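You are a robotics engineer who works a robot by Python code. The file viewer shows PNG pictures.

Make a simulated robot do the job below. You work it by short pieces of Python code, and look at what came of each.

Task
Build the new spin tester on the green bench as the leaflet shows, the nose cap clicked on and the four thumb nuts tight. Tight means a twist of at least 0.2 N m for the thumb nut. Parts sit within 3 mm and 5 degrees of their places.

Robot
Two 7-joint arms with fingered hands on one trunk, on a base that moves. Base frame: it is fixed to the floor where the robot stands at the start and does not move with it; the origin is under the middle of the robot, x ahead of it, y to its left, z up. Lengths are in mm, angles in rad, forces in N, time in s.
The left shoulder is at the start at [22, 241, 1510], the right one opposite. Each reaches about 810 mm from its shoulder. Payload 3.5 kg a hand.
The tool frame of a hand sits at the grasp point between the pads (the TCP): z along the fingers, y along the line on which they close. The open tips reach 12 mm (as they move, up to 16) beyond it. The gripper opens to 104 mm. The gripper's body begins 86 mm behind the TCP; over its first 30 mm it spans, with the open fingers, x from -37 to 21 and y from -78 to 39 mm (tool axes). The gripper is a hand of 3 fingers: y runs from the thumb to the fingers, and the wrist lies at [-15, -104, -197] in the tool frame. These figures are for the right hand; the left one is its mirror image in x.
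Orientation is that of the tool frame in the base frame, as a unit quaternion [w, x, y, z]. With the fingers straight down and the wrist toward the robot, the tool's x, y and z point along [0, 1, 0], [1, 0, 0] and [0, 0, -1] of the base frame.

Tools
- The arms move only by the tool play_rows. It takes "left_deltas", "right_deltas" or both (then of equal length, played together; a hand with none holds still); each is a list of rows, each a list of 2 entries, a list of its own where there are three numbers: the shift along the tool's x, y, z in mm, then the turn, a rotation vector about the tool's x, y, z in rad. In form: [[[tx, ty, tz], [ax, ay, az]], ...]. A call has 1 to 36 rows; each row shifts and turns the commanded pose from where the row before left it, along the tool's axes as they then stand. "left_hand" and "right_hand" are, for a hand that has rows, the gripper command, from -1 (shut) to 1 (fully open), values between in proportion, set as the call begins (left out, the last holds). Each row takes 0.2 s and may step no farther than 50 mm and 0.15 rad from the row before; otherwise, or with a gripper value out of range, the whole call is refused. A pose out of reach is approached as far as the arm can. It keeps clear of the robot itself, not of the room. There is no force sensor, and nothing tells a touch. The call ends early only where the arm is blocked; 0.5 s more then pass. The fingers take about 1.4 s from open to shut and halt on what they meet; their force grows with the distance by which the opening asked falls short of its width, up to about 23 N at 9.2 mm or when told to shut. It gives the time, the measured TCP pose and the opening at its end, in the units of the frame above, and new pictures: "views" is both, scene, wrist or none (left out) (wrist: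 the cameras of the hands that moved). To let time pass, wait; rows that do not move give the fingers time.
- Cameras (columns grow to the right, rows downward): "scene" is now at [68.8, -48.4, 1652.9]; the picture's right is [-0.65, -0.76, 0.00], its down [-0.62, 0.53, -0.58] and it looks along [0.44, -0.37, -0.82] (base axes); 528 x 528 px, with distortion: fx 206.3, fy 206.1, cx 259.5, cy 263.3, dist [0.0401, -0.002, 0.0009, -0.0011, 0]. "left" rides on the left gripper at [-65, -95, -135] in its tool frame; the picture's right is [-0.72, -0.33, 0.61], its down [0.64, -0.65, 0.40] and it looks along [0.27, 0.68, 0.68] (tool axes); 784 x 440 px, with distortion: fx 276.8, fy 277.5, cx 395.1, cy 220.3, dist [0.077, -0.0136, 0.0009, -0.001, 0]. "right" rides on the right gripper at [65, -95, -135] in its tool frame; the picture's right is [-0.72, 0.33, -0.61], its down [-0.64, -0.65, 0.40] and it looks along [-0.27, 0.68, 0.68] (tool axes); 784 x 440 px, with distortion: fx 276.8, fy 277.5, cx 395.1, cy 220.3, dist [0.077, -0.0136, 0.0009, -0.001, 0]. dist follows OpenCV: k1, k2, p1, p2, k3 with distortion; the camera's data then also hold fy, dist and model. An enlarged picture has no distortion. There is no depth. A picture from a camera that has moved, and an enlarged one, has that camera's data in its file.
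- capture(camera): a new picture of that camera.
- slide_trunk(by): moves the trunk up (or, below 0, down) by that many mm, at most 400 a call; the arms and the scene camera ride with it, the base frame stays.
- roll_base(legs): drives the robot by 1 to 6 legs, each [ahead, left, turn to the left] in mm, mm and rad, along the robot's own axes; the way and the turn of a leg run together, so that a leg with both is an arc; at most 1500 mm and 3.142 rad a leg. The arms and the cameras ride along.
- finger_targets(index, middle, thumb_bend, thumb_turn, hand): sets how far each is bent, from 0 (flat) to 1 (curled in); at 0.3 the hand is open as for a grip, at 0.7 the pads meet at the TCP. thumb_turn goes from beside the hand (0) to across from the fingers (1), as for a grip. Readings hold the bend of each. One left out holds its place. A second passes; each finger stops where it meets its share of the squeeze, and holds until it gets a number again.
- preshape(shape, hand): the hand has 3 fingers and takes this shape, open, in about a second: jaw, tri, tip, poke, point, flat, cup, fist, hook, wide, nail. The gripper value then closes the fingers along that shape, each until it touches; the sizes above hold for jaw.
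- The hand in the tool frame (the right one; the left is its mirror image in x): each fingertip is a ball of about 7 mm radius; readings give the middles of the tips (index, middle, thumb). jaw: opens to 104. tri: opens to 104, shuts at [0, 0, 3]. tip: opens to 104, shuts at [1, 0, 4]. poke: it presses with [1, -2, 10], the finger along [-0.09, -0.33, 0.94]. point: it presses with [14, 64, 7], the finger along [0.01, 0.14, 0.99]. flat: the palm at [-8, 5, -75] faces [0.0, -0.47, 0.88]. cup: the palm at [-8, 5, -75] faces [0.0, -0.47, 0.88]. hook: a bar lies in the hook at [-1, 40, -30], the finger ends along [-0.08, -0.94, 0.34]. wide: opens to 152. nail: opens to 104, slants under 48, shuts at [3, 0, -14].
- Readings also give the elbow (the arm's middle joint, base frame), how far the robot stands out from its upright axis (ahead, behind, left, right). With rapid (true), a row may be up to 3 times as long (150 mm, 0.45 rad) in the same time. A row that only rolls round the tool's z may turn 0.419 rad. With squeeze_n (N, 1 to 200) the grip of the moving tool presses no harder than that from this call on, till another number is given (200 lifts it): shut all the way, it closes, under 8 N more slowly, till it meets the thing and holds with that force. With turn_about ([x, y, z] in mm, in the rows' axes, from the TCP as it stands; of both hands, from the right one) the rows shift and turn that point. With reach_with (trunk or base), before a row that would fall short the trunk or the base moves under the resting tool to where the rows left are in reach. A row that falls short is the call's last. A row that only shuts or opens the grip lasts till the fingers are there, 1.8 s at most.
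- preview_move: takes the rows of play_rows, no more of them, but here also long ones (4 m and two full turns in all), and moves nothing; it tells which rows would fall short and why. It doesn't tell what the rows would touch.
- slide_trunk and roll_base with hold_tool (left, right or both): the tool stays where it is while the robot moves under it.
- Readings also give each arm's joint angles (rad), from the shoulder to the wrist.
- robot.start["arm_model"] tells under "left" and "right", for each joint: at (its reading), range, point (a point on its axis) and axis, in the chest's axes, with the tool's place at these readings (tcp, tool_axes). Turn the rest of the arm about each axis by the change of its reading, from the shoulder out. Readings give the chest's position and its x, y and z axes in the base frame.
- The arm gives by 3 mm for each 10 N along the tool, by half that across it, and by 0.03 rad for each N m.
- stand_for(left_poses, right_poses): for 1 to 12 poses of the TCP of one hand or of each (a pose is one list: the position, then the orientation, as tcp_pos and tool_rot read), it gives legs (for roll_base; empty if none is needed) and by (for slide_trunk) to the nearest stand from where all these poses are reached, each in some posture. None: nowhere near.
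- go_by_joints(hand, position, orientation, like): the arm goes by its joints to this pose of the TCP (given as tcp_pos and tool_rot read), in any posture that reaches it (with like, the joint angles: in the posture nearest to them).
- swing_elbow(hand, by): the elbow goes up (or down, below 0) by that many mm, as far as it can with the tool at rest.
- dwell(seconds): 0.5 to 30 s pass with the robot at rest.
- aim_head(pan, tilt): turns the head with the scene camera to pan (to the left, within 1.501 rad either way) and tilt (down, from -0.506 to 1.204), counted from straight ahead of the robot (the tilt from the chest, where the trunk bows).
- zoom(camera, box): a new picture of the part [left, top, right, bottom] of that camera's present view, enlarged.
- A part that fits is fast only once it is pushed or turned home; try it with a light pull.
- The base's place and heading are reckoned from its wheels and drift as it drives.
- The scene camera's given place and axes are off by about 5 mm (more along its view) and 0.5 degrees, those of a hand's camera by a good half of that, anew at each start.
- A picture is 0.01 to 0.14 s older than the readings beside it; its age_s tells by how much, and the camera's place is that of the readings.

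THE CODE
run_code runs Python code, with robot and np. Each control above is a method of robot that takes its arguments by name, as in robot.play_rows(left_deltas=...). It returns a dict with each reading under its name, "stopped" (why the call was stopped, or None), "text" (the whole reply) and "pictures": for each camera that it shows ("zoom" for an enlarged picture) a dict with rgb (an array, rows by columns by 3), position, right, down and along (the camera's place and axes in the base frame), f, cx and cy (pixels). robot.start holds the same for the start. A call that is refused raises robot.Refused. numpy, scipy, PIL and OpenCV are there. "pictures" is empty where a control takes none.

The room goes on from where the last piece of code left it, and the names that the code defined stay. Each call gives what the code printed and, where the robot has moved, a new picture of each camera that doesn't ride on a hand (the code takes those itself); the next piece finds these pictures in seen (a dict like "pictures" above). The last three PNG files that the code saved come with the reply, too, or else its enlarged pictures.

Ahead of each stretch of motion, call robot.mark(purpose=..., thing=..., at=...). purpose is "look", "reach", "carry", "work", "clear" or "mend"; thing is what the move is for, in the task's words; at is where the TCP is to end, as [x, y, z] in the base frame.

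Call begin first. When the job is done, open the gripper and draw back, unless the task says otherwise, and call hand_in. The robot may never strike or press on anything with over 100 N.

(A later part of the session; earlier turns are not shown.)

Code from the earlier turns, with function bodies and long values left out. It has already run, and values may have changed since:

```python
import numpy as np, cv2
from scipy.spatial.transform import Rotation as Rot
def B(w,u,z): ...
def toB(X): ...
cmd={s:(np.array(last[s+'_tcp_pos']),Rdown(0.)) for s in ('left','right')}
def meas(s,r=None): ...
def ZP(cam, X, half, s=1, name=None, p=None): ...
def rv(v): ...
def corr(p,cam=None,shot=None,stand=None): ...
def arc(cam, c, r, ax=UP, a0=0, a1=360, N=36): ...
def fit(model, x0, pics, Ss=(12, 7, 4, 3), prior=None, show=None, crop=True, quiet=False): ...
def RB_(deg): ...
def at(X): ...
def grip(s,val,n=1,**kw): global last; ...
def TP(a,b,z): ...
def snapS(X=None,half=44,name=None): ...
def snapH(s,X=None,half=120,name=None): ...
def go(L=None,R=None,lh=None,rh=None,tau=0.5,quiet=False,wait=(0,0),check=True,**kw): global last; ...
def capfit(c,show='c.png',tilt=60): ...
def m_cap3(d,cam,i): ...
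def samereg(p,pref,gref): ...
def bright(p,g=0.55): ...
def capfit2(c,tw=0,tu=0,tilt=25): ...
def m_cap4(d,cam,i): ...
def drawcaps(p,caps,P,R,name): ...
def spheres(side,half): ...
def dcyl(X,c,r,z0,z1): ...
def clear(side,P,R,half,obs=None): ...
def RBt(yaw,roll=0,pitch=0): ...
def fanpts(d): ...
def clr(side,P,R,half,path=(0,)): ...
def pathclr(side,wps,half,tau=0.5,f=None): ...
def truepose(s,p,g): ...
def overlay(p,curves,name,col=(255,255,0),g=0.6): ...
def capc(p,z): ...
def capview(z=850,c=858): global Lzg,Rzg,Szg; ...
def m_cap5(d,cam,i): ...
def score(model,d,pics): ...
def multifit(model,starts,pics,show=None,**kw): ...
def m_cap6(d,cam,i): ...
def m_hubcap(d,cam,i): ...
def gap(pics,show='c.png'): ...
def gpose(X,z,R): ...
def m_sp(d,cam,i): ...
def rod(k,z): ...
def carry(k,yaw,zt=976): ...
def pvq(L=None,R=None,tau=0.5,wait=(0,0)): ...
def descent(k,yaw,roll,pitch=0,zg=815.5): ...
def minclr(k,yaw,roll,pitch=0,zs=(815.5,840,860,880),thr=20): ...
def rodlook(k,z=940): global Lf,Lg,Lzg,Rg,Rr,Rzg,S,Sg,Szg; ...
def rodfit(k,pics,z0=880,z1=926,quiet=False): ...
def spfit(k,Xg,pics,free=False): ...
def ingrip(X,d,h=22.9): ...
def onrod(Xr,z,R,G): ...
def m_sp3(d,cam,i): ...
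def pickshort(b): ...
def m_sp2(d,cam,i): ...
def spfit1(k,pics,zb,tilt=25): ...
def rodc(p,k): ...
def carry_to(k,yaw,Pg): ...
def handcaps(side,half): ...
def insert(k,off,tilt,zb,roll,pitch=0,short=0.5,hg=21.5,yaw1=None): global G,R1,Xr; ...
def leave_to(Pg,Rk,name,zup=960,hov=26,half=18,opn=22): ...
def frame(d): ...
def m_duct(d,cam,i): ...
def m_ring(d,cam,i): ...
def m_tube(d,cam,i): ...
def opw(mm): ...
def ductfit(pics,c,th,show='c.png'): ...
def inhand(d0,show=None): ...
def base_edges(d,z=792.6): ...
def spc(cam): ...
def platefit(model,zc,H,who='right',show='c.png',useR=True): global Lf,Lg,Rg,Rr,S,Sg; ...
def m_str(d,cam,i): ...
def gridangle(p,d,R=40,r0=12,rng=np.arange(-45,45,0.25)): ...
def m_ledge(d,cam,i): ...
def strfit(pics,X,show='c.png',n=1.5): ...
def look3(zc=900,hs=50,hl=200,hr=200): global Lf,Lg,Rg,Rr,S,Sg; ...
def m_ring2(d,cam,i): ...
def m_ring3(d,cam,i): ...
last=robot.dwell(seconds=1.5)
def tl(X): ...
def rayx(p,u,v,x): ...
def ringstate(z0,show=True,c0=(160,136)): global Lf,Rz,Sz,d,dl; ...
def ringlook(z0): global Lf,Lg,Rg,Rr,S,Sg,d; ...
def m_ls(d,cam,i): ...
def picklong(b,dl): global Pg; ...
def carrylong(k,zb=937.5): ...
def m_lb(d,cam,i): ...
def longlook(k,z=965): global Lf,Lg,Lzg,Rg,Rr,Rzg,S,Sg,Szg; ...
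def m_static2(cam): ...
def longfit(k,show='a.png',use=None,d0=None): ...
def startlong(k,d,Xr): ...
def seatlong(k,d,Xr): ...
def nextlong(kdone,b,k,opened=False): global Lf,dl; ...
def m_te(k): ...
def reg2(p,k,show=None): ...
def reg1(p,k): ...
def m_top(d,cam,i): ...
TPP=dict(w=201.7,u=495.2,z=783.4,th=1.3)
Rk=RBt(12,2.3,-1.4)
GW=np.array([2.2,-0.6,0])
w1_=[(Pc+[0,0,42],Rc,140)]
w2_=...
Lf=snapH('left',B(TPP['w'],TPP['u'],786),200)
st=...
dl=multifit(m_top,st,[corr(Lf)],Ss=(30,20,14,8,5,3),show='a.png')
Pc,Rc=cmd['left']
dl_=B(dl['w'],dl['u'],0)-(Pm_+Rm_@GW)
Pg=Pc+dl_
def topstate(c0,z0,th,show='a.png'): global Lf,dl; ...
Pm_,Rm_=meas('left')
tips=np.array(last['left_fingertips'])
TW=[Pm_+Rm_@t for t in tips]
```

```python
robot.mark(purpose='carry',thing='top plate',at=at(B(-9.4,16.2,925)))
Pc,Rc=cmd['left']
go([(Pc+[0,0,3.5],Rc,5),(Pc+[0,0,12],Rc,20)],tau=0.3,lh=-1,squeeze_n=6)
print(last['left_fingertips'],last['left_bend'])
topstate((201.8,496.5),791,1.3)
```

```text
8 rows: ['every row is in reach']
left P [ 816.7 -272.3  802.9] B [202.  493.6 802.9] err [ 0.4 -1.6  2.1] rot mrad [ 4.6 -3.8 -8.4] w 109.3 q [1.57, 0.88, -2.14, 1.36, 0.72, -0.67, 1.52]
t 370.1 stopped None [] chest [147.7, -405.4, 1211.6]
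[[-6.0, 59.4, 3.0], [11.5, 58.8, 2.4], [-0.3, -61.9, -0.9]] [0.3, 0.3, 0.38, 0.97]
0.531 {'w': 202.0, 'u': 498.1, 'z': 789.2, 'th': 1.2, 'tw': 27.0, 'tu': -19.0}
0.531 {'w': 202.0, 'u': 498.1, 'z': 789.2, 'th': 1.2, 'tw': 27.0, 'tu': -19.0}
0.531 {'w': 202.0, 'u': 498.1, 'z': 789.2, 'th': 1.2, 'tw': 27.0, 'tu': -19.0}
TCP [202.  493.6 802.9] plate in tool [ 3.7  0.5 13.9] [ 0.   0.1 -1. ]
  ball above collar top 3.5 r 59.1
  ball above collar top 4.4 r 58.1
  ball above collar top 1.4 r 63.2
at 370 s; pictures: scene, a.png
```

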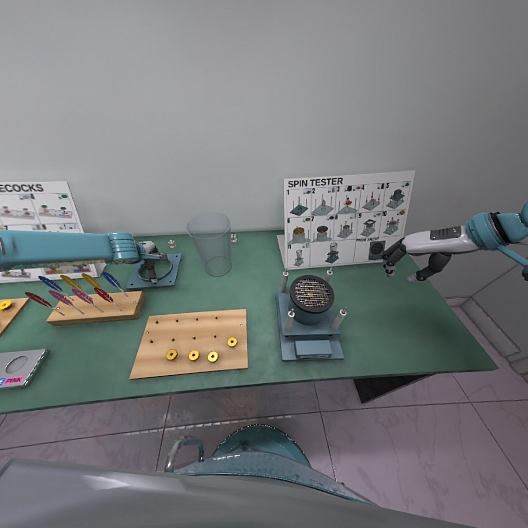

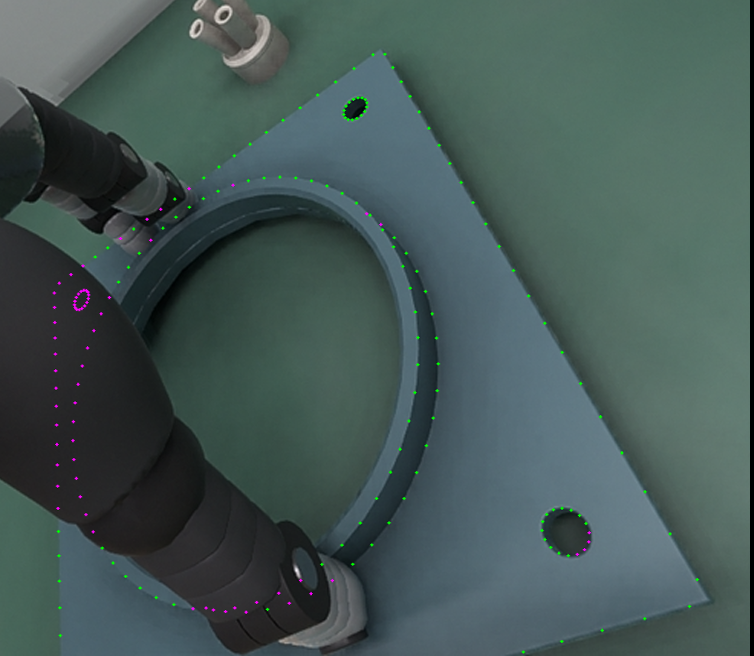

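```python
robot.mark(purpose='mend',thing='top plate',at=at(B(202,495,792)))
Pc,Rc=cmd['left']; print(toB(Pc))
go([(Pc+[0,0,-6.2],Rc,25)],tau=0.3,squeeze_n=4,quiet=True)
Pn=Pc.copy(); Pn[2]=790.3
grip('left',opw(117),1,squeeze_n=20)
topstate((202,497),783.4,1.3,show=None)
Pm_,Rm_=meas('left'); e=B(dl['w'],dl['u'],0)-(Pm_+Rm_@np.array([2.3,-0.8,0])); e[2]=0; print(e)
go([(Pn+e,Rc,15)],tau=0.3)
grip('left',-1,7,squeeze_n=5)
topstate((202,497),783.4,1.3,show=None)
```

```text
[201.2 495.1 800.8]
3 rows: ['every row is in reach']
left width 113.8 tips [[-6.2, 61.3, 0.6], [11.4, 61.6, 2.8], [0.0, -64.2, -0.9]] bend [0.3, 0.29, 0.38, 0.97] t 373.9 None
0.56 {'w': 202.8, 'u': 497.5, 'z': 782.2, 'th': 1.0, 'tw': -1.7, 'tu': -2.3}
0.56 {'w': 202.8, 'u': 497.5, 'z': 782.2, 'th': 1.0, 'tw': -1.7, 'tu': -2.3}
0.56 {'w': 202.8, 'u': 497.5, 'z': 782.2, 'th': 1.0, 'tw': -1.7, 'tu': -2.3}
TCP [203.3 494.9 796.2] plate in tool [ 2.  -0.4 14.1] [ 0.  0. -1.]
  ball above collar top 4.3 r 62.0
  ball above collar top 2.9 r 62.3
  ball above collar top 3.2 r 64.2
[0.8 0.3 0. ]
3 rows: ['every row is in reach']
left P [ 818.5 -271.5  791.3] B [203.5 494.9 791.3] err [ 1.4 -1.   1. ] rot mrad [ 3.1 -5.2 -8.5] w 116.9 q [1.54, 0.86, -2.13, 1.32, 0.7, -0.65, 1.52]
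t 375.1 stopped None [] chest [147.4, -405.4, 1211.7]
left width 110.0 tips [[-6.2, 59.5, 2.5], [10.7, 60.1, 3.4], [0.2, -63.1, -1.0]] bend [0.3, 0.3, 0.38, 0.97] t 377.0 None
0.528 {'w': 202.8, 'u': 497.3, 'z': 783.6, 'th': 0.9, 'tw': -2.0, 'tu': -2.5}
0.528 {'w': 202.8, 'u': 497.3, 'z': 783.6, 'th': 0.9, 'tw': -2.0, 'tu': -2.5}
0.528 {'w': 202.8, 'u': 497.3, 'z': 783.6, 'th': 0.9, 'tw': -2.0, 'tu': -2.5}
TCP [203.9 494.4 793.2] plate in tool [ 2.6 -0.8  9.7] [ 0.  0. -1.]
  ball above collar top -1.7 r 60.7
  ball above collar top -1.8 r 61.1
  ball above collar top -1.4 r 62.7
at 377 s; pictures: scene, 1461_zoom.png, 1466_zoom.png
```

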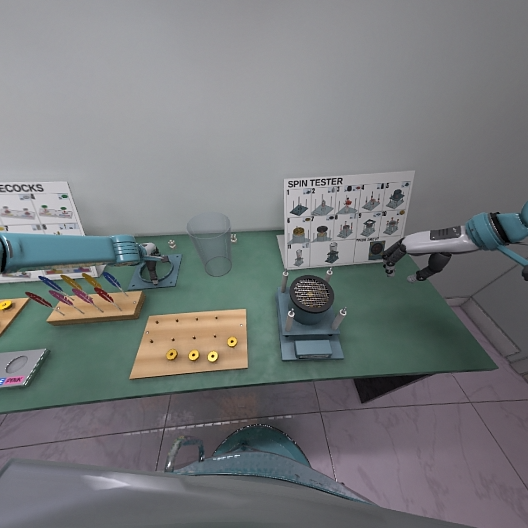

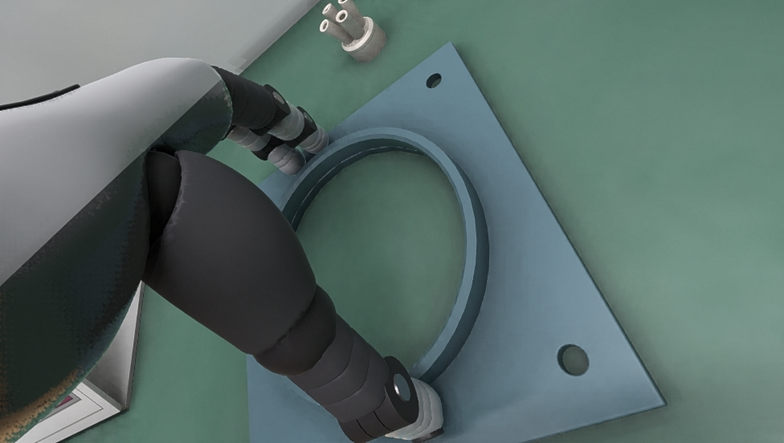

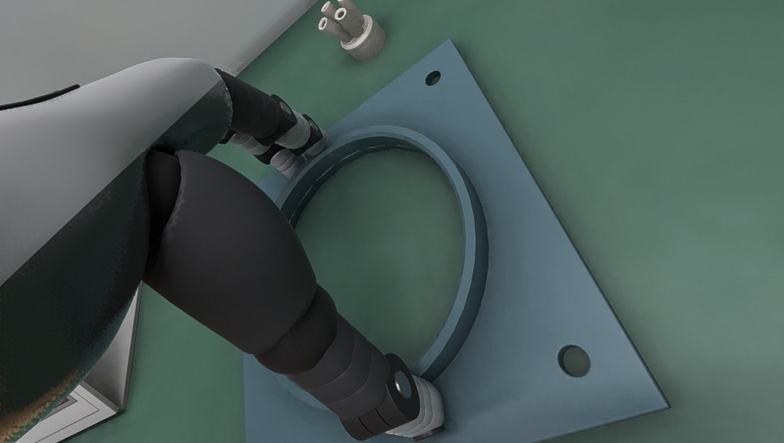

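```python
robot.mark(purpose='carry',thing='top plate',at=at(B(-9.4,16.2,925)))
Pc,Rc=cmd['left']
go([(Pc+[0,0,1.6],Rc,2.2),(Pc+[0,0,10],Rc,18)],tau=0.3)
print(last['left_fingertips'],last['left_bend'])
topstate((202.5,497.3),791,1.0)
```

```text
8 rows: ['every row is in reach']
left P [ 817.5 -271.8  800.4] B [202.7 494.3 800.4] err [ 0.4 -1.3  0.1] rot mrad [ 4.7 -1.  -6.9] w 108.4 q [1.57, 0.87, -2.15, 1.34, 0.73, -0.65, 1.52]
t 379.1 stopped None [] chest [148.0, -405.7, 1212.2]
[[-5.7, 59.4, 3.0], [11.1, 58.9, 3.4], [0.2, -63.1, -1.0]] [0.29, 0.3, 0.38, 0.97]
0.512 {'w': 202.0, 'u': 496.3, 'z': 788.9, 'th': 0.9, 'tw': 8.7, 'tu': -6.9}
0.512 {'w': 202.0, 'u': 496.3, 'z': 788.9, 'th': 0.9, 'tw': 8.7, 'tu': -6.9}
0.512 {'w': 202.0, 'u': 496.3, 'z': 788.9, 'th': 0.9, 'tw': 8.7, 'tu': -6.9}
TCP [202.7 494.3 800.4] plate in tool [ 1.6 -0.5 11.5] [ 0.  0. -1.]
  ball above collar top 0.0 r 60.1
  ball above collar top 0.2 r 59.9
  ball above collar top 0.3 r 62.9
at 379 s; pictures: scene, a.png
```

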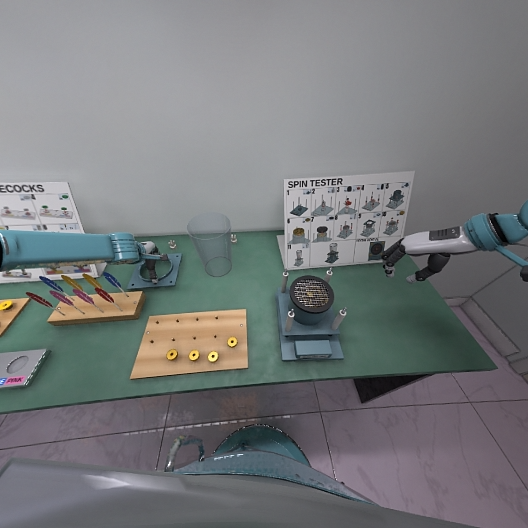

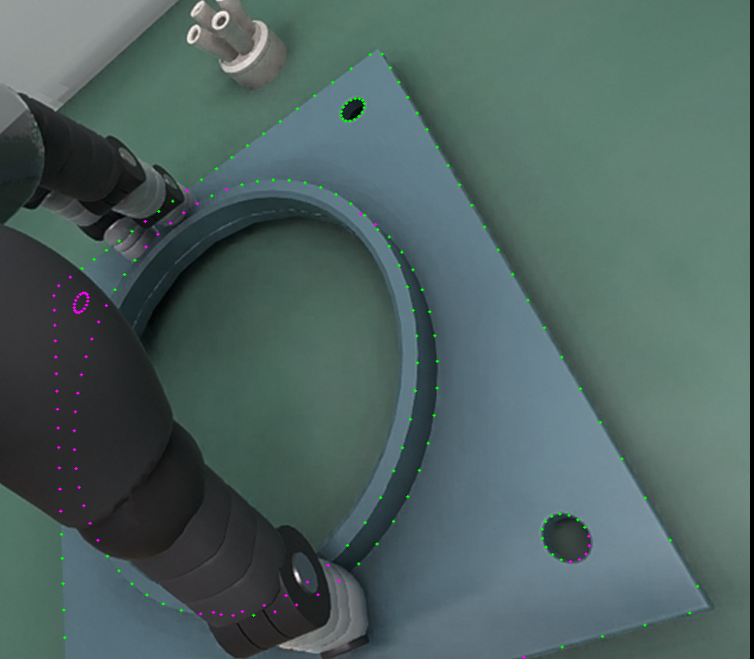

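```python
last=robot.dwell(seconds=1.5)
print(last['left_fingertips'],last['left_bend'],last['clock'])
topstate((202,496.3),789,0.9)
```

```text
[[-5.4, 57.6, 3.1], [11.1, 58.9, 3.4], [0.2, -62.6, 0.0]] [0.3, 0.31, 0.38, 0.97] 380.6
0.519 {'w': 201.5, 'u': 496.4, 'z': 788.4, 'th': 1.1, 'tw': 17.1, 'tu': -2.0}
0.519 {'w': 201.5, 'u': 496.4, 'z': 788.4, 'th': 1.1, 'tw': 17.1, 'tu': -2.0}
0.518 {'w': 201.5, 'u': 496.4, 'z': 788.4, 'th': 1.1, 'tw': 17.3, 'tu': -1.9}
TCP [202.7 494.2 800.7] plate in tool [ 1.8 -1.  12.4] [ 0.  0. -1.]
  ball above collar top 1.2 r 58.7
  ball above collar top 1.6 r 60.1
  ball above collar top -0.4 r 62.1
at 381 s; pictures: scene, a.png
```

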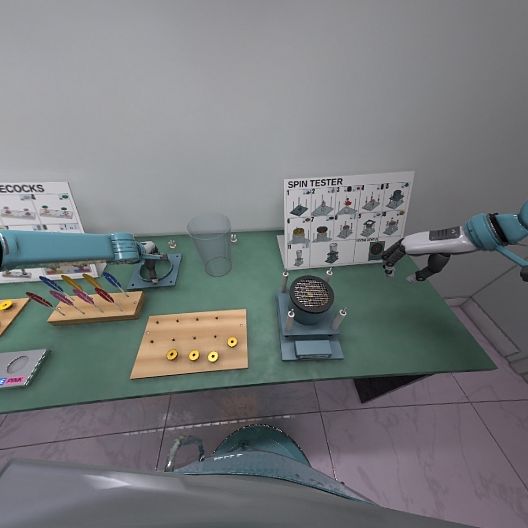

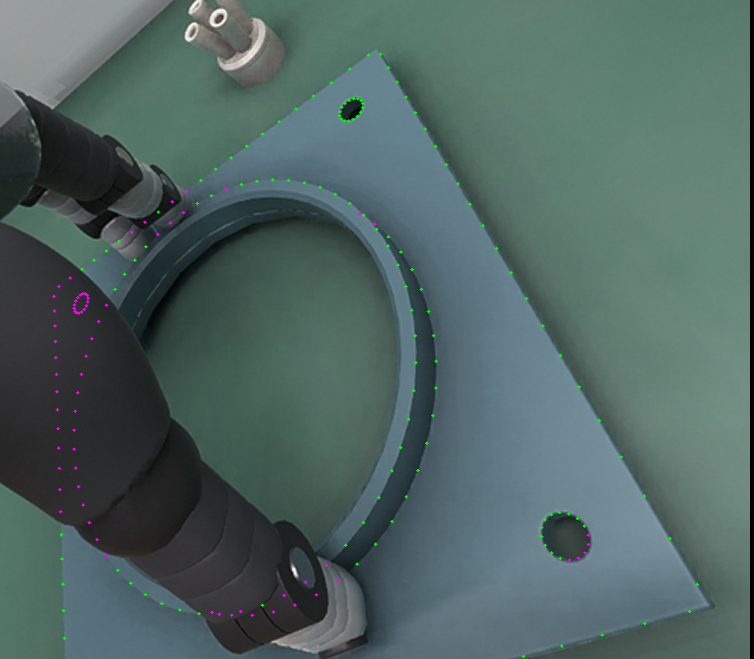

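```python
robot.mark(purpose='mend',thing='top plate',at=at(B(202,495,793)))
Pc,Rc=cmd['left']
go([(Pc+[0,0,-5.3],Rc,25)],tau=0.3,quiet=True)
Pc,Rc=cmd['left']; Rn=RBt(12,1,-0.7)
go([(Pc+[0,0,0],Rc,25),(Pc+[0,0,17],Rn,25)],tau=0.3,lh=opw(118),squeeze_n=20,quiet=True)
grip('left',opw(62),1)
topstate((201.5,496.4),783.4,1.0,show=None)
def m_in(d,cam,i):
    c,ea,eb,ax=frame(dl); return [arc(cam,c+ax*10.2,d['r1'],ax,100,260,40),arc(cam,c+ax*d['h2'],d['r2'],ax,100,260,40),arc(cam,c,d['r2'],ax,110,250,40),arc(cam,c-4*ax,d['r3'],ax,110,250,40)]
Lz=ZP('left',B(215,520,785),120,2)
di=fit(m_in,dict(r1=53,h2=8.5,r2=51.3,r3=50.8),[corr(Lz)],Ss=(12,8,5,3),show='a.png')
```

```text
3 rows: ['every row is in reach']
5 rows: ['every row is in reach']
left width 61.2 tips [[-6.2, 38.0, 4.1], [11.1, 38.0, 4.3], [-0.1, -39.0, 2.4]] bend [0.46, 0.46, 0.47, 0.99] t 384.5 None
0.599 {'w': 201.5, 'u': 497.2, 'z': 783.8, 'th': 0.7, 'tw': -1.6, 'tu': -3.1}
0.599 {'w': 201.5, 'u': 497.2, 'z': 783.8, 'th': 0.7, 'tw': -1.6, 'tu': -3.1}
0.599 {'w': 201.5, 'u': 497.2, 'z': 783.8, 'th': 0.7, 'tw': -1.6, 'tu': -3.1}
TCP [204.3 494.8 811.9] plate in tool [ 2.4 -2.7 28.1] [ 0.  0. -1.]
  ball above collar top 14.2 r 41.3
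  ball above collar top 14.3 r 41.2
  ball above collar top 14.9 r 36.8
{'r1': (52.39, 0.05), 'h2': (8.37, 0.06), 'r2': (51.12, 0.04), 'r3': (49.99, 0.05)} inl 77 / 160
at 385 s; pictures: scene, a.png
```

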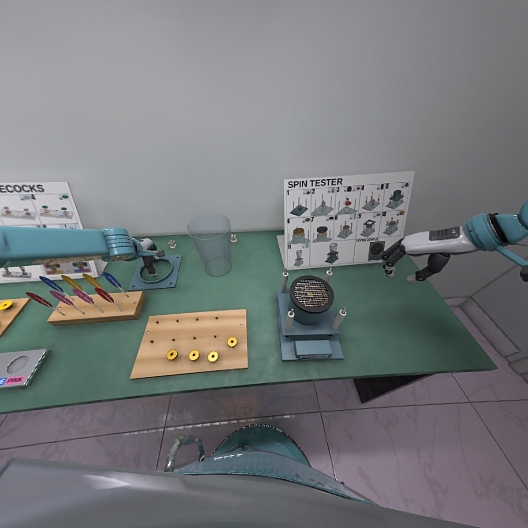

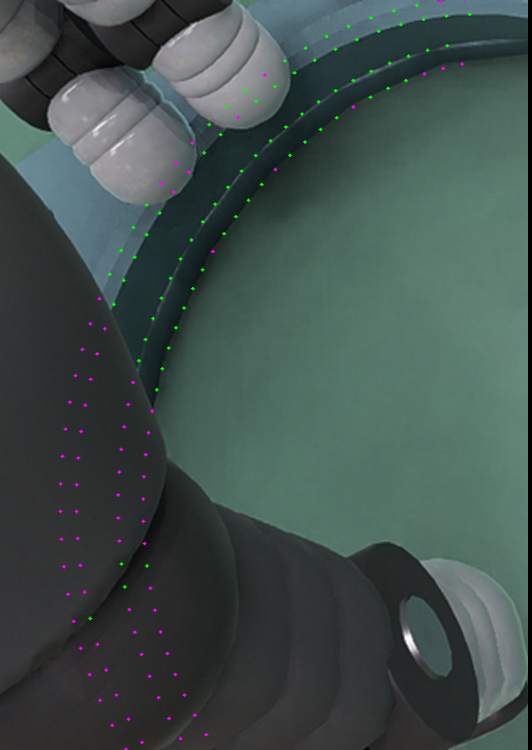

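```python
Pm_,Rm_=meas('left'); Pc,Rc=cmd['left']
e=B(dl['w'],dl['u'],0)-(Pm_+Rm_@np.array([2.5,-0.5,0])); e[2]=0; print(e)
go([(Pc+e+[0,0,-3],Rc,20),(Pc+e+[0,0,-18.5],Rc,30)],tau=0.3)
print(last['left_fingertips'])
grip('left',opw(78),3,squeeze_n=23)
topstate((201.5,497),783.4,0.8,show='a.png')
Rz=ZP('right',B(202,496,800),28,2,'b.png')
```

```text
[-1.7  0.6  0. ]
5 rows: ['every row is in reach']
left P [ 816.8 -270.9  793.7] B [201.7 495.  793.7] err [ 1.4 -1.   0.2] rot mrad [-0.1 -4.1 -7.4] w 61.5 q [1.54, 0.88, -2.13, 1.32, 0.74, -0.62, 1.51]
t 385.8 stopped None [] chest [147.8, -405.7, 1212.2]
[[-6.2, 38.0, 4.1], [11.1, 38.3, 3.2], [-0.1, -39.0, 2.4]]
left width 76.6 tips [[-5.8, 44.1, 3.7], [11.0, 43.6, 3.6], [0.5, -41.7, 3.1]] bend [0.41, 0.42, 0.36, 1.0] t 387.6 None
0.6 {'w': 205.4, 'u': 498.4, 'z': 783.1, 'th': -0.4, 'tw': 0.6, 'tu': -1.1}
0.597 {'w': 205.5, 'u': 498.4, 'z': 783.1, 'th': -0.4, 'tw': 0.3, 'tu': -1.2}
0.597 {'w': 205.5, 'u': 498.4, 'z': 783.1, 'th': -0.4, 'tw': 0.3, 'tu': -1.3}
TCP [203.3 495.1 797.2] plate in tool [ 2.5  2.5 14.2] [ 0.  0. -1.]
  ball above collar top 1.1 r 42.2
  ball above collar top 1.5 r 41.7
  ball above collar top -0.1 r 44.5
at 388 s; pictures: scene, a.png, b.png
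```

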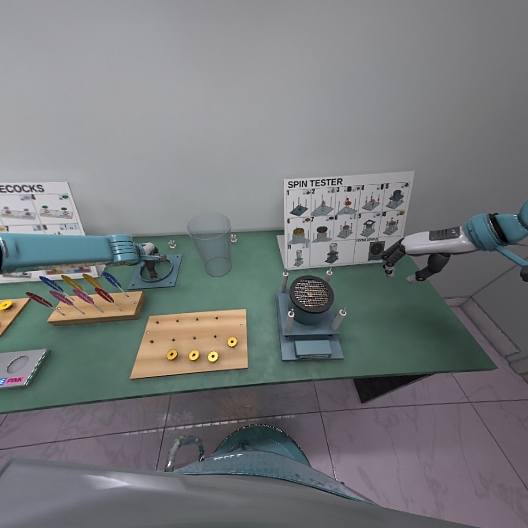

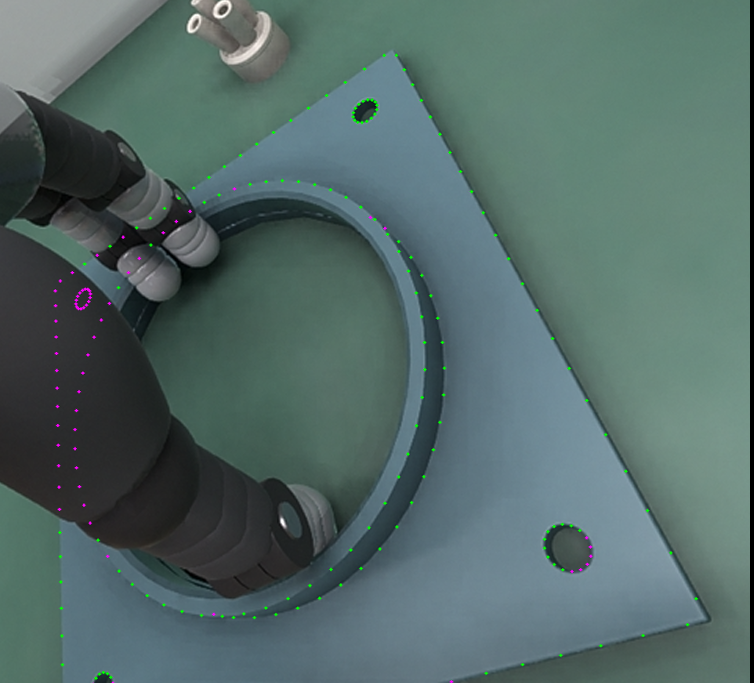

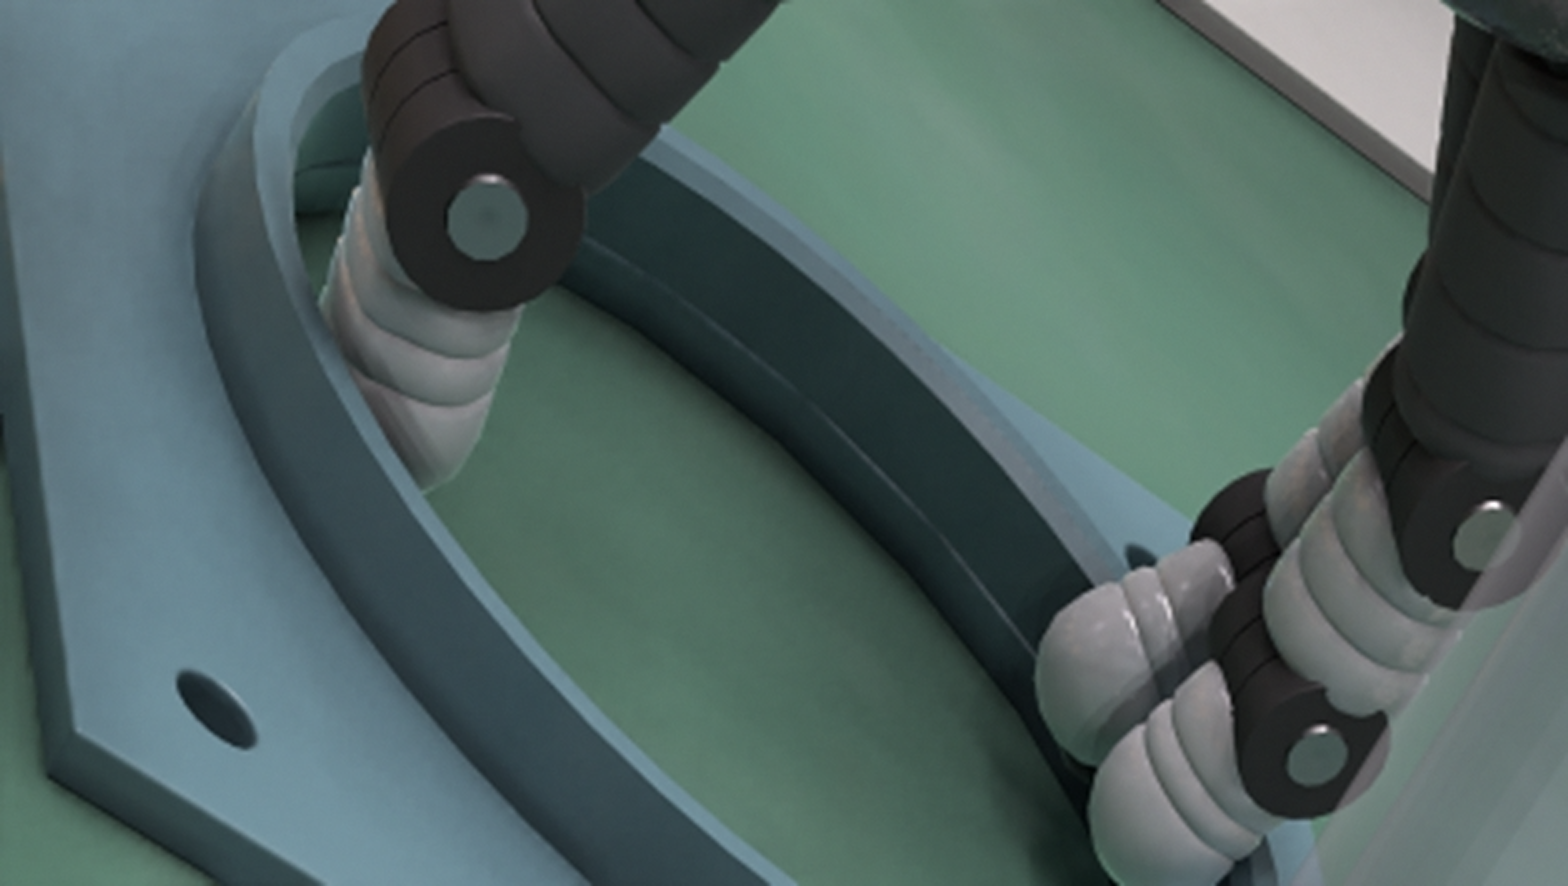

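```python
Pc,Rc=cmd['left']; Rn=RBt(12,2.3,-0.6)
e=B(205.0,498.2,0)-B(201.5,497.2,0)
go([(Pc+[0,0,6],Rc,25),(Pc+e+[0,0,18],Rn,35)],tau=0.3,lh=opw(64),quiet=True)
grip('left',opw(119),1)
topstate((205,498.3),783.4,-0.4,show=None)
Pm_,Rm_=meas('left'); e=B(dl['w'],dl['u'],0)-(Pm_+Rm_@np.array([2.3,-0.8,0])); e[2]=0; print(e,toB(cmd['left'][0]))
```

```text
5 rows: ['every row is in reach']
left width 113.9 tips [[-6.2, 64.3, 0.1], [11.7, 67.5, -0.3], [0.1, -66.7, -1.8]] bend [0.25, 0.26, 0.1, 0.97] t 394.1 None
0.58 {'w': 201.7, 'u': 497.6, 'z': 782.7, 'th': -0.6, 'tw': -0.9, 'tu': -2.2}
0.58 {'w': 201.7, 'u': 497.6, 'z': 782.7, 'th': -0.6, 'tw': -0.9, 'tu': -2.2}
0.58 {'w': 201.7, 'u': 497.6, 'z': 782.7, 'th': -0.6, 'tw': -0.9, 'tu': -2.2}
TCP [203.3 495.1 811.8] plate in tool [ 1.7 -1.5 29.1] [ 0.  0. -1.]
  ball above collar top 19.4 r 66.0
  ball above collar top 20.4 r 69.2
  ball above collar top 19.8 r 65.6
[-0.2  0.4  0. ] [203.6 496.6 811.5]
at 394 s; pictures: scene, 1499_zoom.png
```

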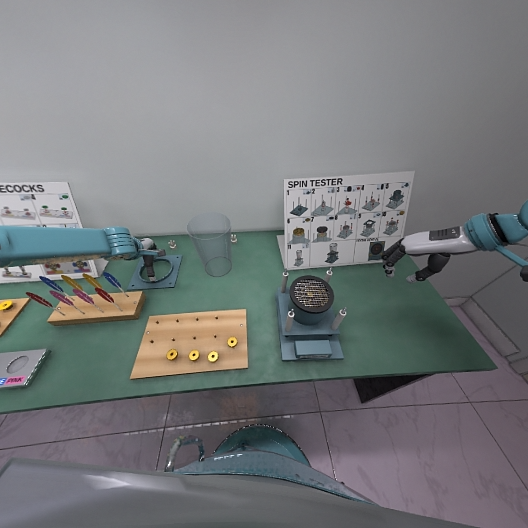

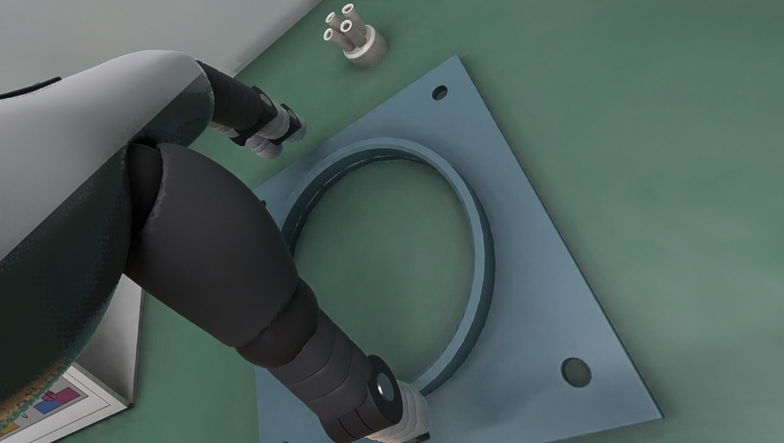

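```python
Pc,Rc=cmd['left']; Pn=Pc+e; Pn[2]=790.6
go([(Pn+[0,0,8],Rc,60),(Pn,Rc,30)],tau=0.3,quiet=True)
grip('left',-1,5,squeeze_n=5)
go([(Pn+[0,0,-1.8],Rc,3)],tau=0.3); print(last['left_fingertips'],last['left_bend'])
topstate((201.7,497.6),783.4,-0.6,show='a.png')
```

```text
4 rows: ['every row is in reach']
left width 110.7 tips [[-5.8, 56.8, 3.7], [11.0, 60.8, 2.6], [0.2, -65.7, -2.4]] bend [0.3, 0.3, 0.14, 0.97] t 397.0 None
5 rows: ['every row is in reach']
left P [ 821.  -270.7  794.4] B [205.7 496.4 794.4] err [ 2.2 -1.3  5.6] rot mrad [ -4.8 -11.8  -6.1] w 107.7 q [1.54, 0.85, -2.15, 1.3, 0.74, -0.62, 1.51]
t 398.1 stopped None [] chest [147.1, -406.5, 1213.5]
[[-5.8, 56.8, 3.7], [11.0, 58.4, 3.7], [0.2, -65.4, -0.6]] [0.3, 0.31, 0.19, 0.97]
0.528 {'w': 202.6, 'u': 498.3, 'z': 782.9, 'th': -0.6, 'tw': -2.2, 'tu': -2.4}
0.528 {'w': 202.6, 'u': 498.3, 'z': 782.9, 'th': -0.6, 'tw': -2.2, 'tu': -2.4}
0.528 {'w': 202.6, 'u': 498.3, 'z': 782.9, 'th': -0.6, 'tw': -2.2, 'tu': -2.4}
TCP [205.7 496.4 794.4] plate in tool [ 2.1 -2.9 11.5] [ 0.  0. -1.]
  ball above collar top -1.4 r 60.1
  ball above collar top -0.8 r 61.7
  ball above collar top 0.6 r 62.8
at 398 s; pictures: scene, a.png
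```

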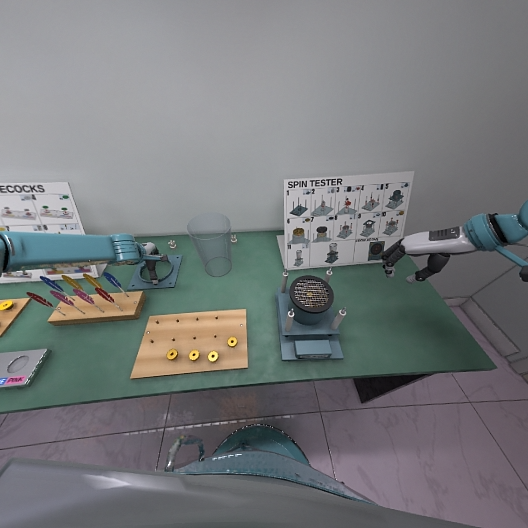

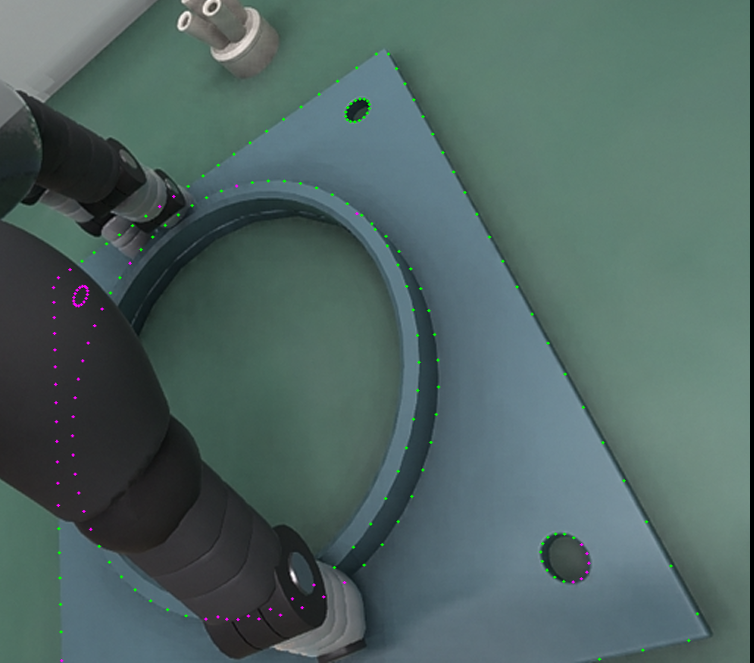

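```python
Pc,Rc=cmd['left']; Rn=RBt(12,2.3,-1.5); Pn=Pc+(B(-0.7,-0.3,0)-B(0,0,0)); Pn[2]=790.6
go([(Pn,Rn,3,0.03),(Pn,Rn,1)],tau=0.3,quiet=True)
grip('left',-1,4,squeeze_n=5)
topstate((202.2,498),783.4,-0.6,show='a.png')
print(toB(cmd['left'][0]))
```

```text
5 rows: ['every row is in reach']
left width 107.6 tips [[-5.8, 56.8, 3.7], [11.0, 58.4, 3.7], [-0.8, -64.3, 0.0]] bend [0.3, 0.31, 0.2, 0.97] t 400.1 None
0.541 {'w': 203.1, 'u': 498.5, 'z': 782.3, 'th': -0.6, 'tw': -1.0, 'tu': -1.0}
0.541 {'w': 203.1, 'u': 498.5, 'z': 782.3, 'th': -0.6, 'tw': -1.0, 'tu': -1.0}
0.541 {'w': 203.1, 'u': 498.5, 'z': 782.3, 'th': -0.6, 'tw': -1.0, 'tu': -1.0}
TCP [204.8 496.4 796.2] plate in tool [ 1.9 -1.6 14. ] [ 0.  0. -1.]
  ball above collar top 1.3 r 58.7
  ball above collar top 1.9 r 60.3
  ball above collar top 2.0 r 63.1
[202.6 496.7 790.6]
at 400 s; pictures: scene, a.png
```

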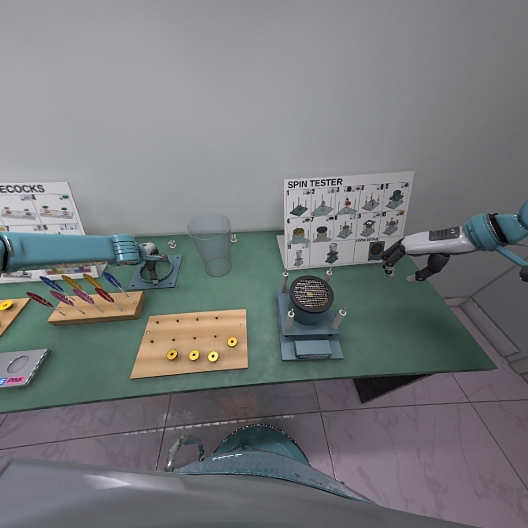

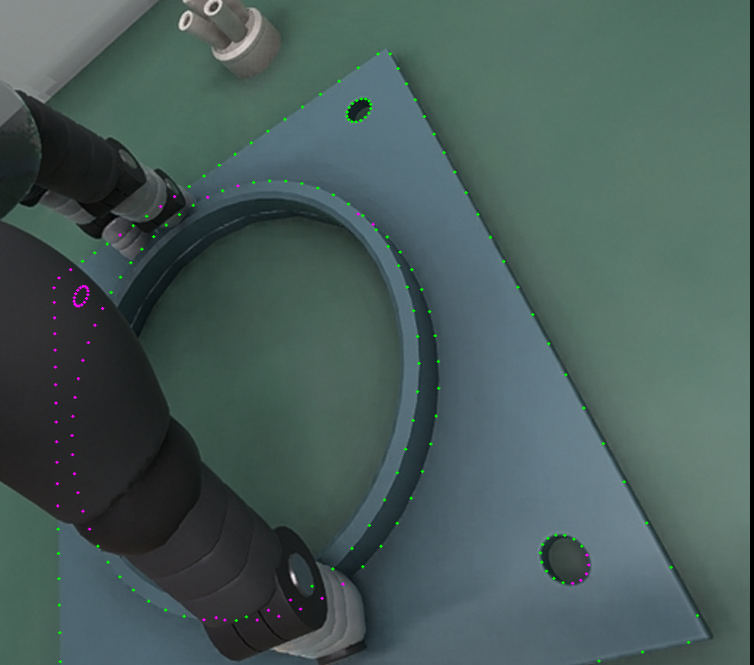

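```python
print(last['text'])
Pm_,Rm_=meas('left'); Pc,Rc=cmd['left']; print(Pm_-Pc,1000*Rot.from_matrix(Rm_@Rc.T).as_rotvec())
Rz=ZP('right',B(150,500,900),75,2,'a.png')
Sz=ZP('scene',B(100,560,900),70,2,'b.png')
Rz=ZP('right',B(202,496,800),28,2,'c.png')
```

```text
clock: 400.1
left_tcp_pos: [820.1, -270.4, 796.2]
left_tool_rot: [-0.003, 0.734, 0.679, 0.023]
left_width: 107.6
left_shape: wide
left_bend: [0.3, 0.31, 0.2, 0.97]
left_fingertips: [[-5.8, 56.8, 3.7], [11.0, 58.4, 3.7], [-0.8, -64.3, 0.0]]
left_joint angles: [1.541, 0.859, -2.143, 1.304, 0.724, -0.632, 1.524]
left_elbow: [555.6, -103.1, 1165.4]
right_tcp_pos: [416.1, -852.8, 975.7]
right_tool_rot: [-0.002, 0.432, 0.902, -0.001]
right_width: 25.1
right_shape: wide
right_bend: [0.61, 0.61, 0.6, 1.0]
right_fingertips: [[5.8, 19.2, 4.6], [-10.8, 19.1, 3.1], [0.8, -19.8, 2.8]]
right_joint angles: [0.885, 0.998, -0.597, 1.754, 1.583, -1.351, -0.627]
right_elbow: [77.1, -913.6, 1100.3]
left joints allow a turn about the tool's z of: [0.349, -1.396]
trunk travel left (down, up): [-307.0, 447.0]
robot x, y, heading: [106.5, -388.8, -0.457]
stands out: [656.0, 240.0, 525.0, 561.0]
chest position: [147.5, -406.5, 1213.4]
chest axes: [[0.89, -0.4396, -0.1207], [0.4429, 0.8966, 0.0002], [0.1081, -0.0537, 0.9927]]
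head pan, tilt: [0.101, 0.848]
[ 2.  -0.9  5.6] [-2.4 -0.5 -4.1]
at 400 s; pictures: a.png, b.png, c.png
```

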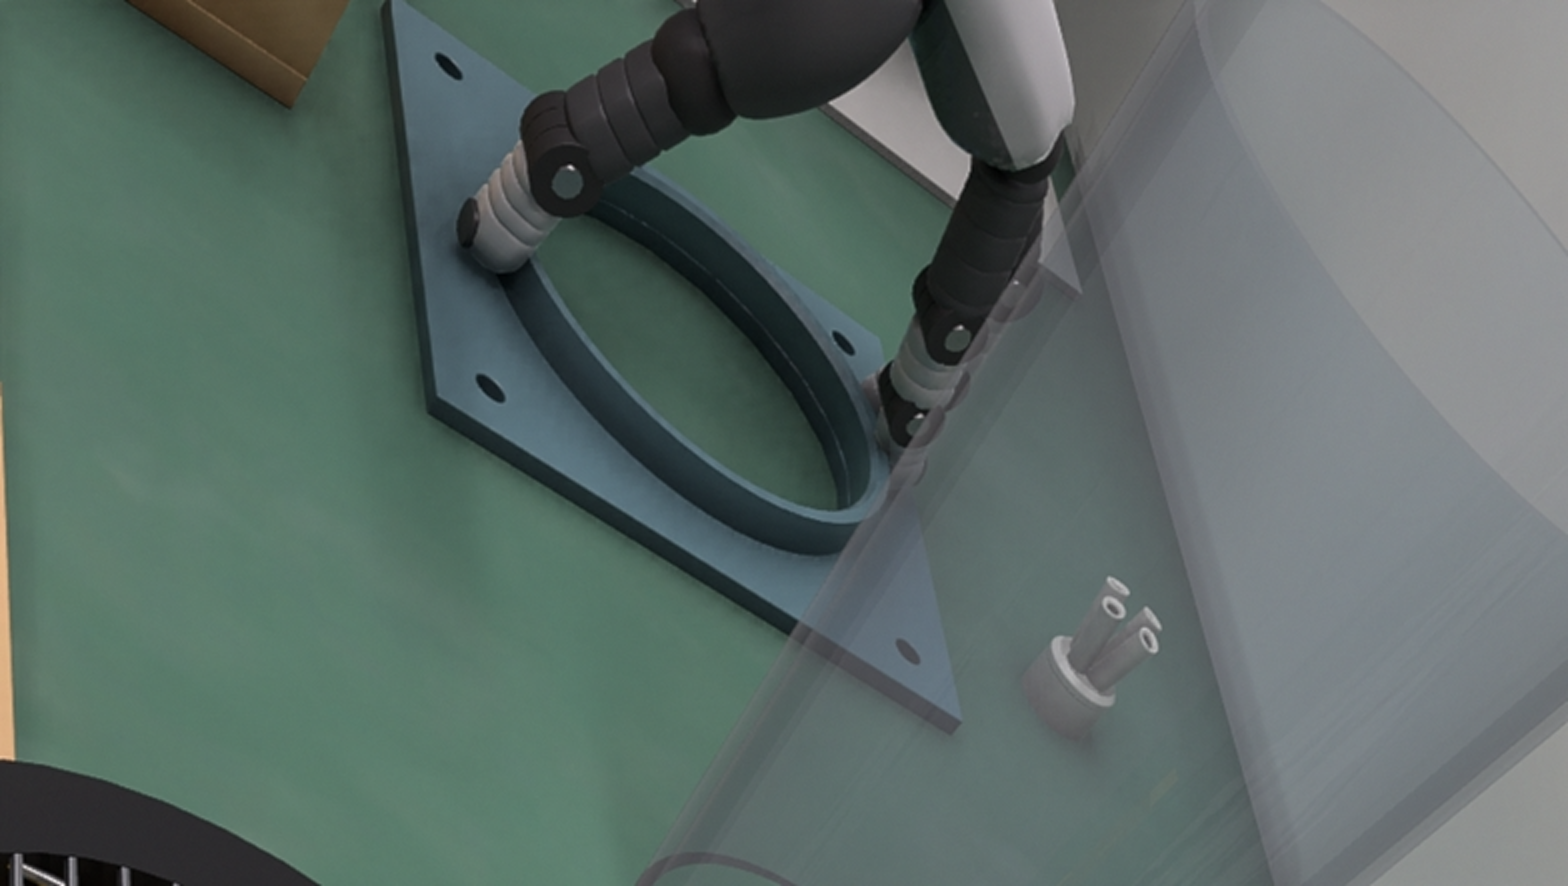

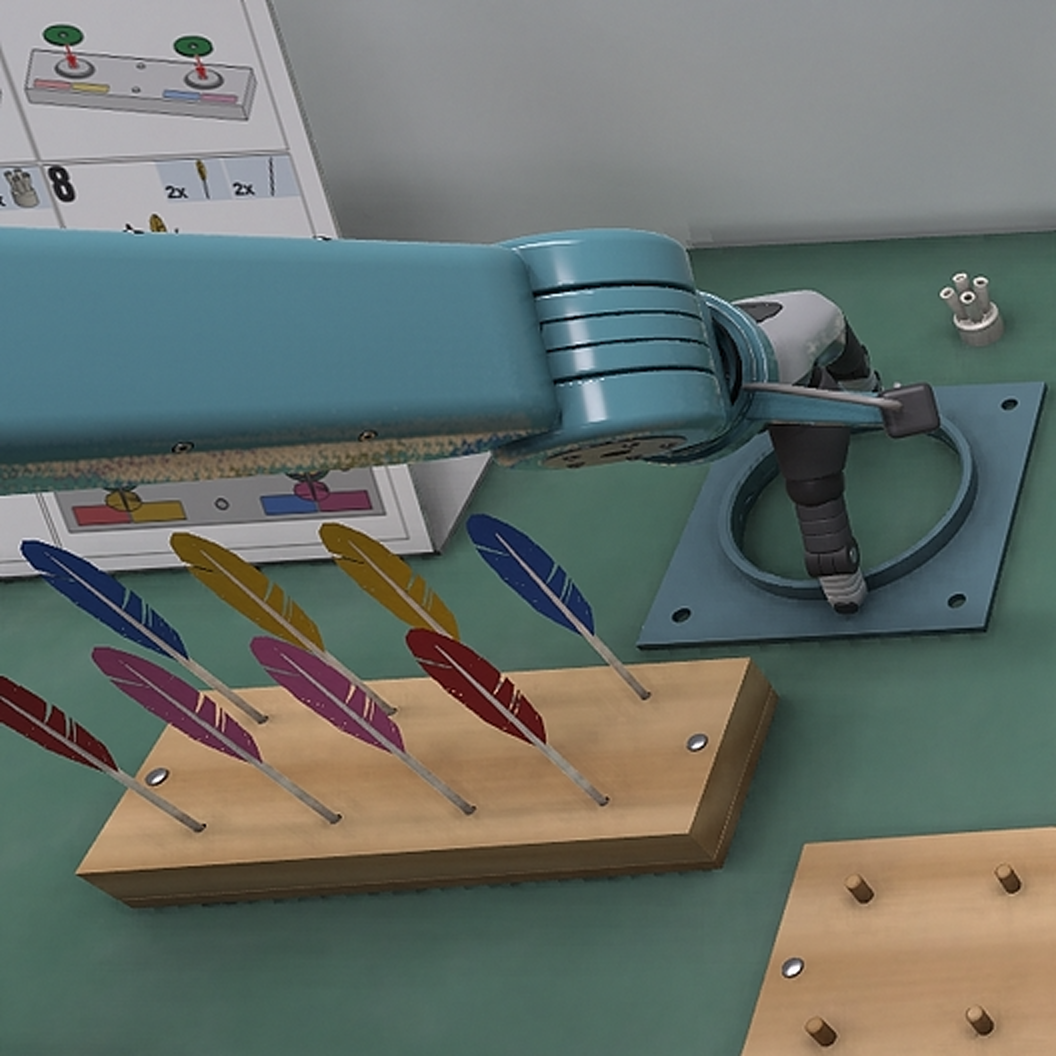

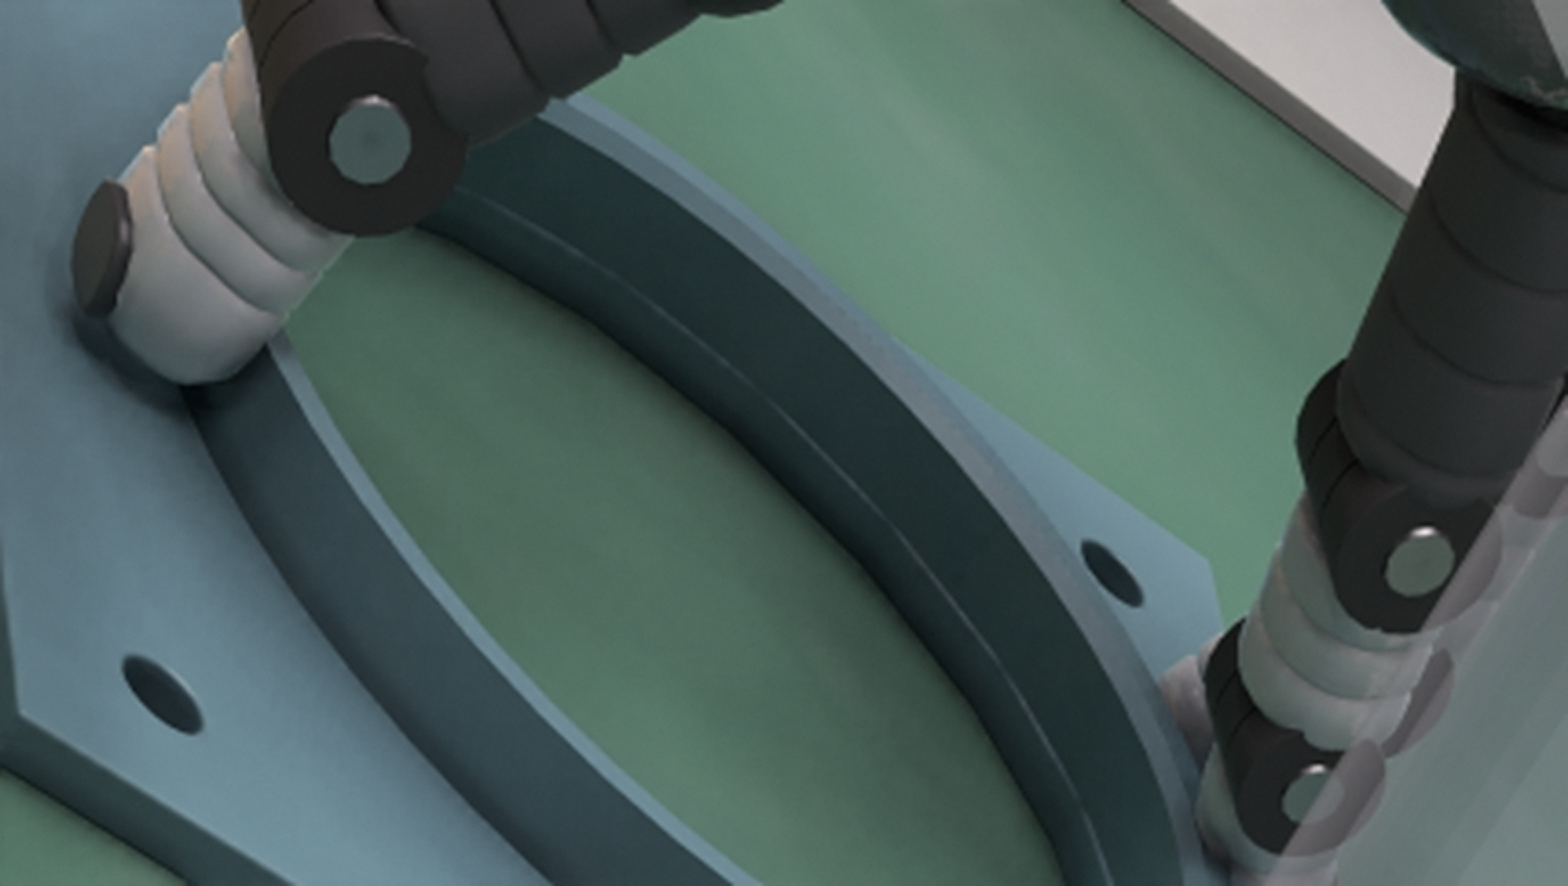

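```python
Pm_,Rm_=meas('left'); cmd['left']=(Pm_-np.array([0.6,-0.7,0.6]),cmd['left'][1])
grip('left',opw(117),1,squeeze_n=20)
topstate((202.6,498.3),783.4,-0.6,show=None)
Pm_,Rm_=meas('left'); Pc,Rc=cmd['left']
e=B(dl['w'],dl['u'],0)-(Pm_+Rm_@np.array([2.3,-0.8,0])); e[2]=-(Pm_[2]-dl['z']-8.1); print(e)
go([(Pc+e,Rc,15)],tau=0.3)
grip('left',-1,7,squeeze_n=5)
topstate((202.6,498.3),783.4,-0.6,show='a.png'); print(meas('left')[0]-cmd['left'][0])
```

```text
left width 114.2 tips [[-6.4, 62.6, 2.0], [10.8, 64.9, 1.5], [-0.1, -66.1, -1.2]] bend [0.28, 0.27, 0.08, 0.97] t 401.5 None
0.536 {'w': 201.6, 'u': 498.5, 'z': 782.3, 'th': -0.5, 'tw': 0.6, 'tu': -0.9}
0.536 {'w': 201.6, 'u': 498.5, 'z': 782.3, 'th': -0.5, 'tw': 0.6, 'tu': -0.9}
0.536 {'w': 201.6, 'u': 498.5, 'z': 782.3, 'th': -0.5, 'tw': 0.6, 'tu': -0.9}
TCP [203.7 496.8 792.3] plate in tool [ 1.7 -2.  10.1] [ 0.  0. -1.]
  ball above collar top -0.7 r 64.9
  ball above collar top 0.5 r 67.2
  ball above collar top -0.8 r 64.4
[-0.9 -0.1 -1.9]
3 rows: ['every row is in reach']
left P [ 819.4 -269.8  792.2] B [203.9 496.8 792.2] err [ 0.8  0.  -1.5] rot mrad [-5.3 -3.3 -1.4] w 113.8 q [1.53, 0.86, -2.14, 1.31, 0.71, -0.63, 1.54]
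t 402.2 stopped None [] chest [147.7, -406.4, 1213.4]
left width 113.5 tips [[-6.2, 59.6, 1.7], [11.8, 60.6, 1.6], [-0.3, -63.0, -1.1]] bend [0.31, 0.29, 0.19, 0.97] t 403.8 None
0.544 {'w': 203.9, 'u': 498.4, 'z': 783.2, 'th': -0.7, 'tw': -1.4, 'tu': -1.6}
0.544 {'w': 203.9, 'u': 498.4, 'z': 783.2, 'th': -0.7, 'tw': -1.4, 'tu': -1.6}
0.544 {'w': 203.9, 'u': 498.4, 'z': 783.2, 'th': -0.7, 'tw': -1.4, 'tu': -1.6}
TCP [203.1 495.6 792.2] plate in tool [2.2 1.  9.1] [ 0.  0. -1.]
  ball above collar top -1.7 r 59.0
  ball above collar top -0.8 r 60.1
  ball above collar top -1.7 r 64.3
[-0.3 -0.9 -1.5]
at 404 s; pictures: scene, a.png
```

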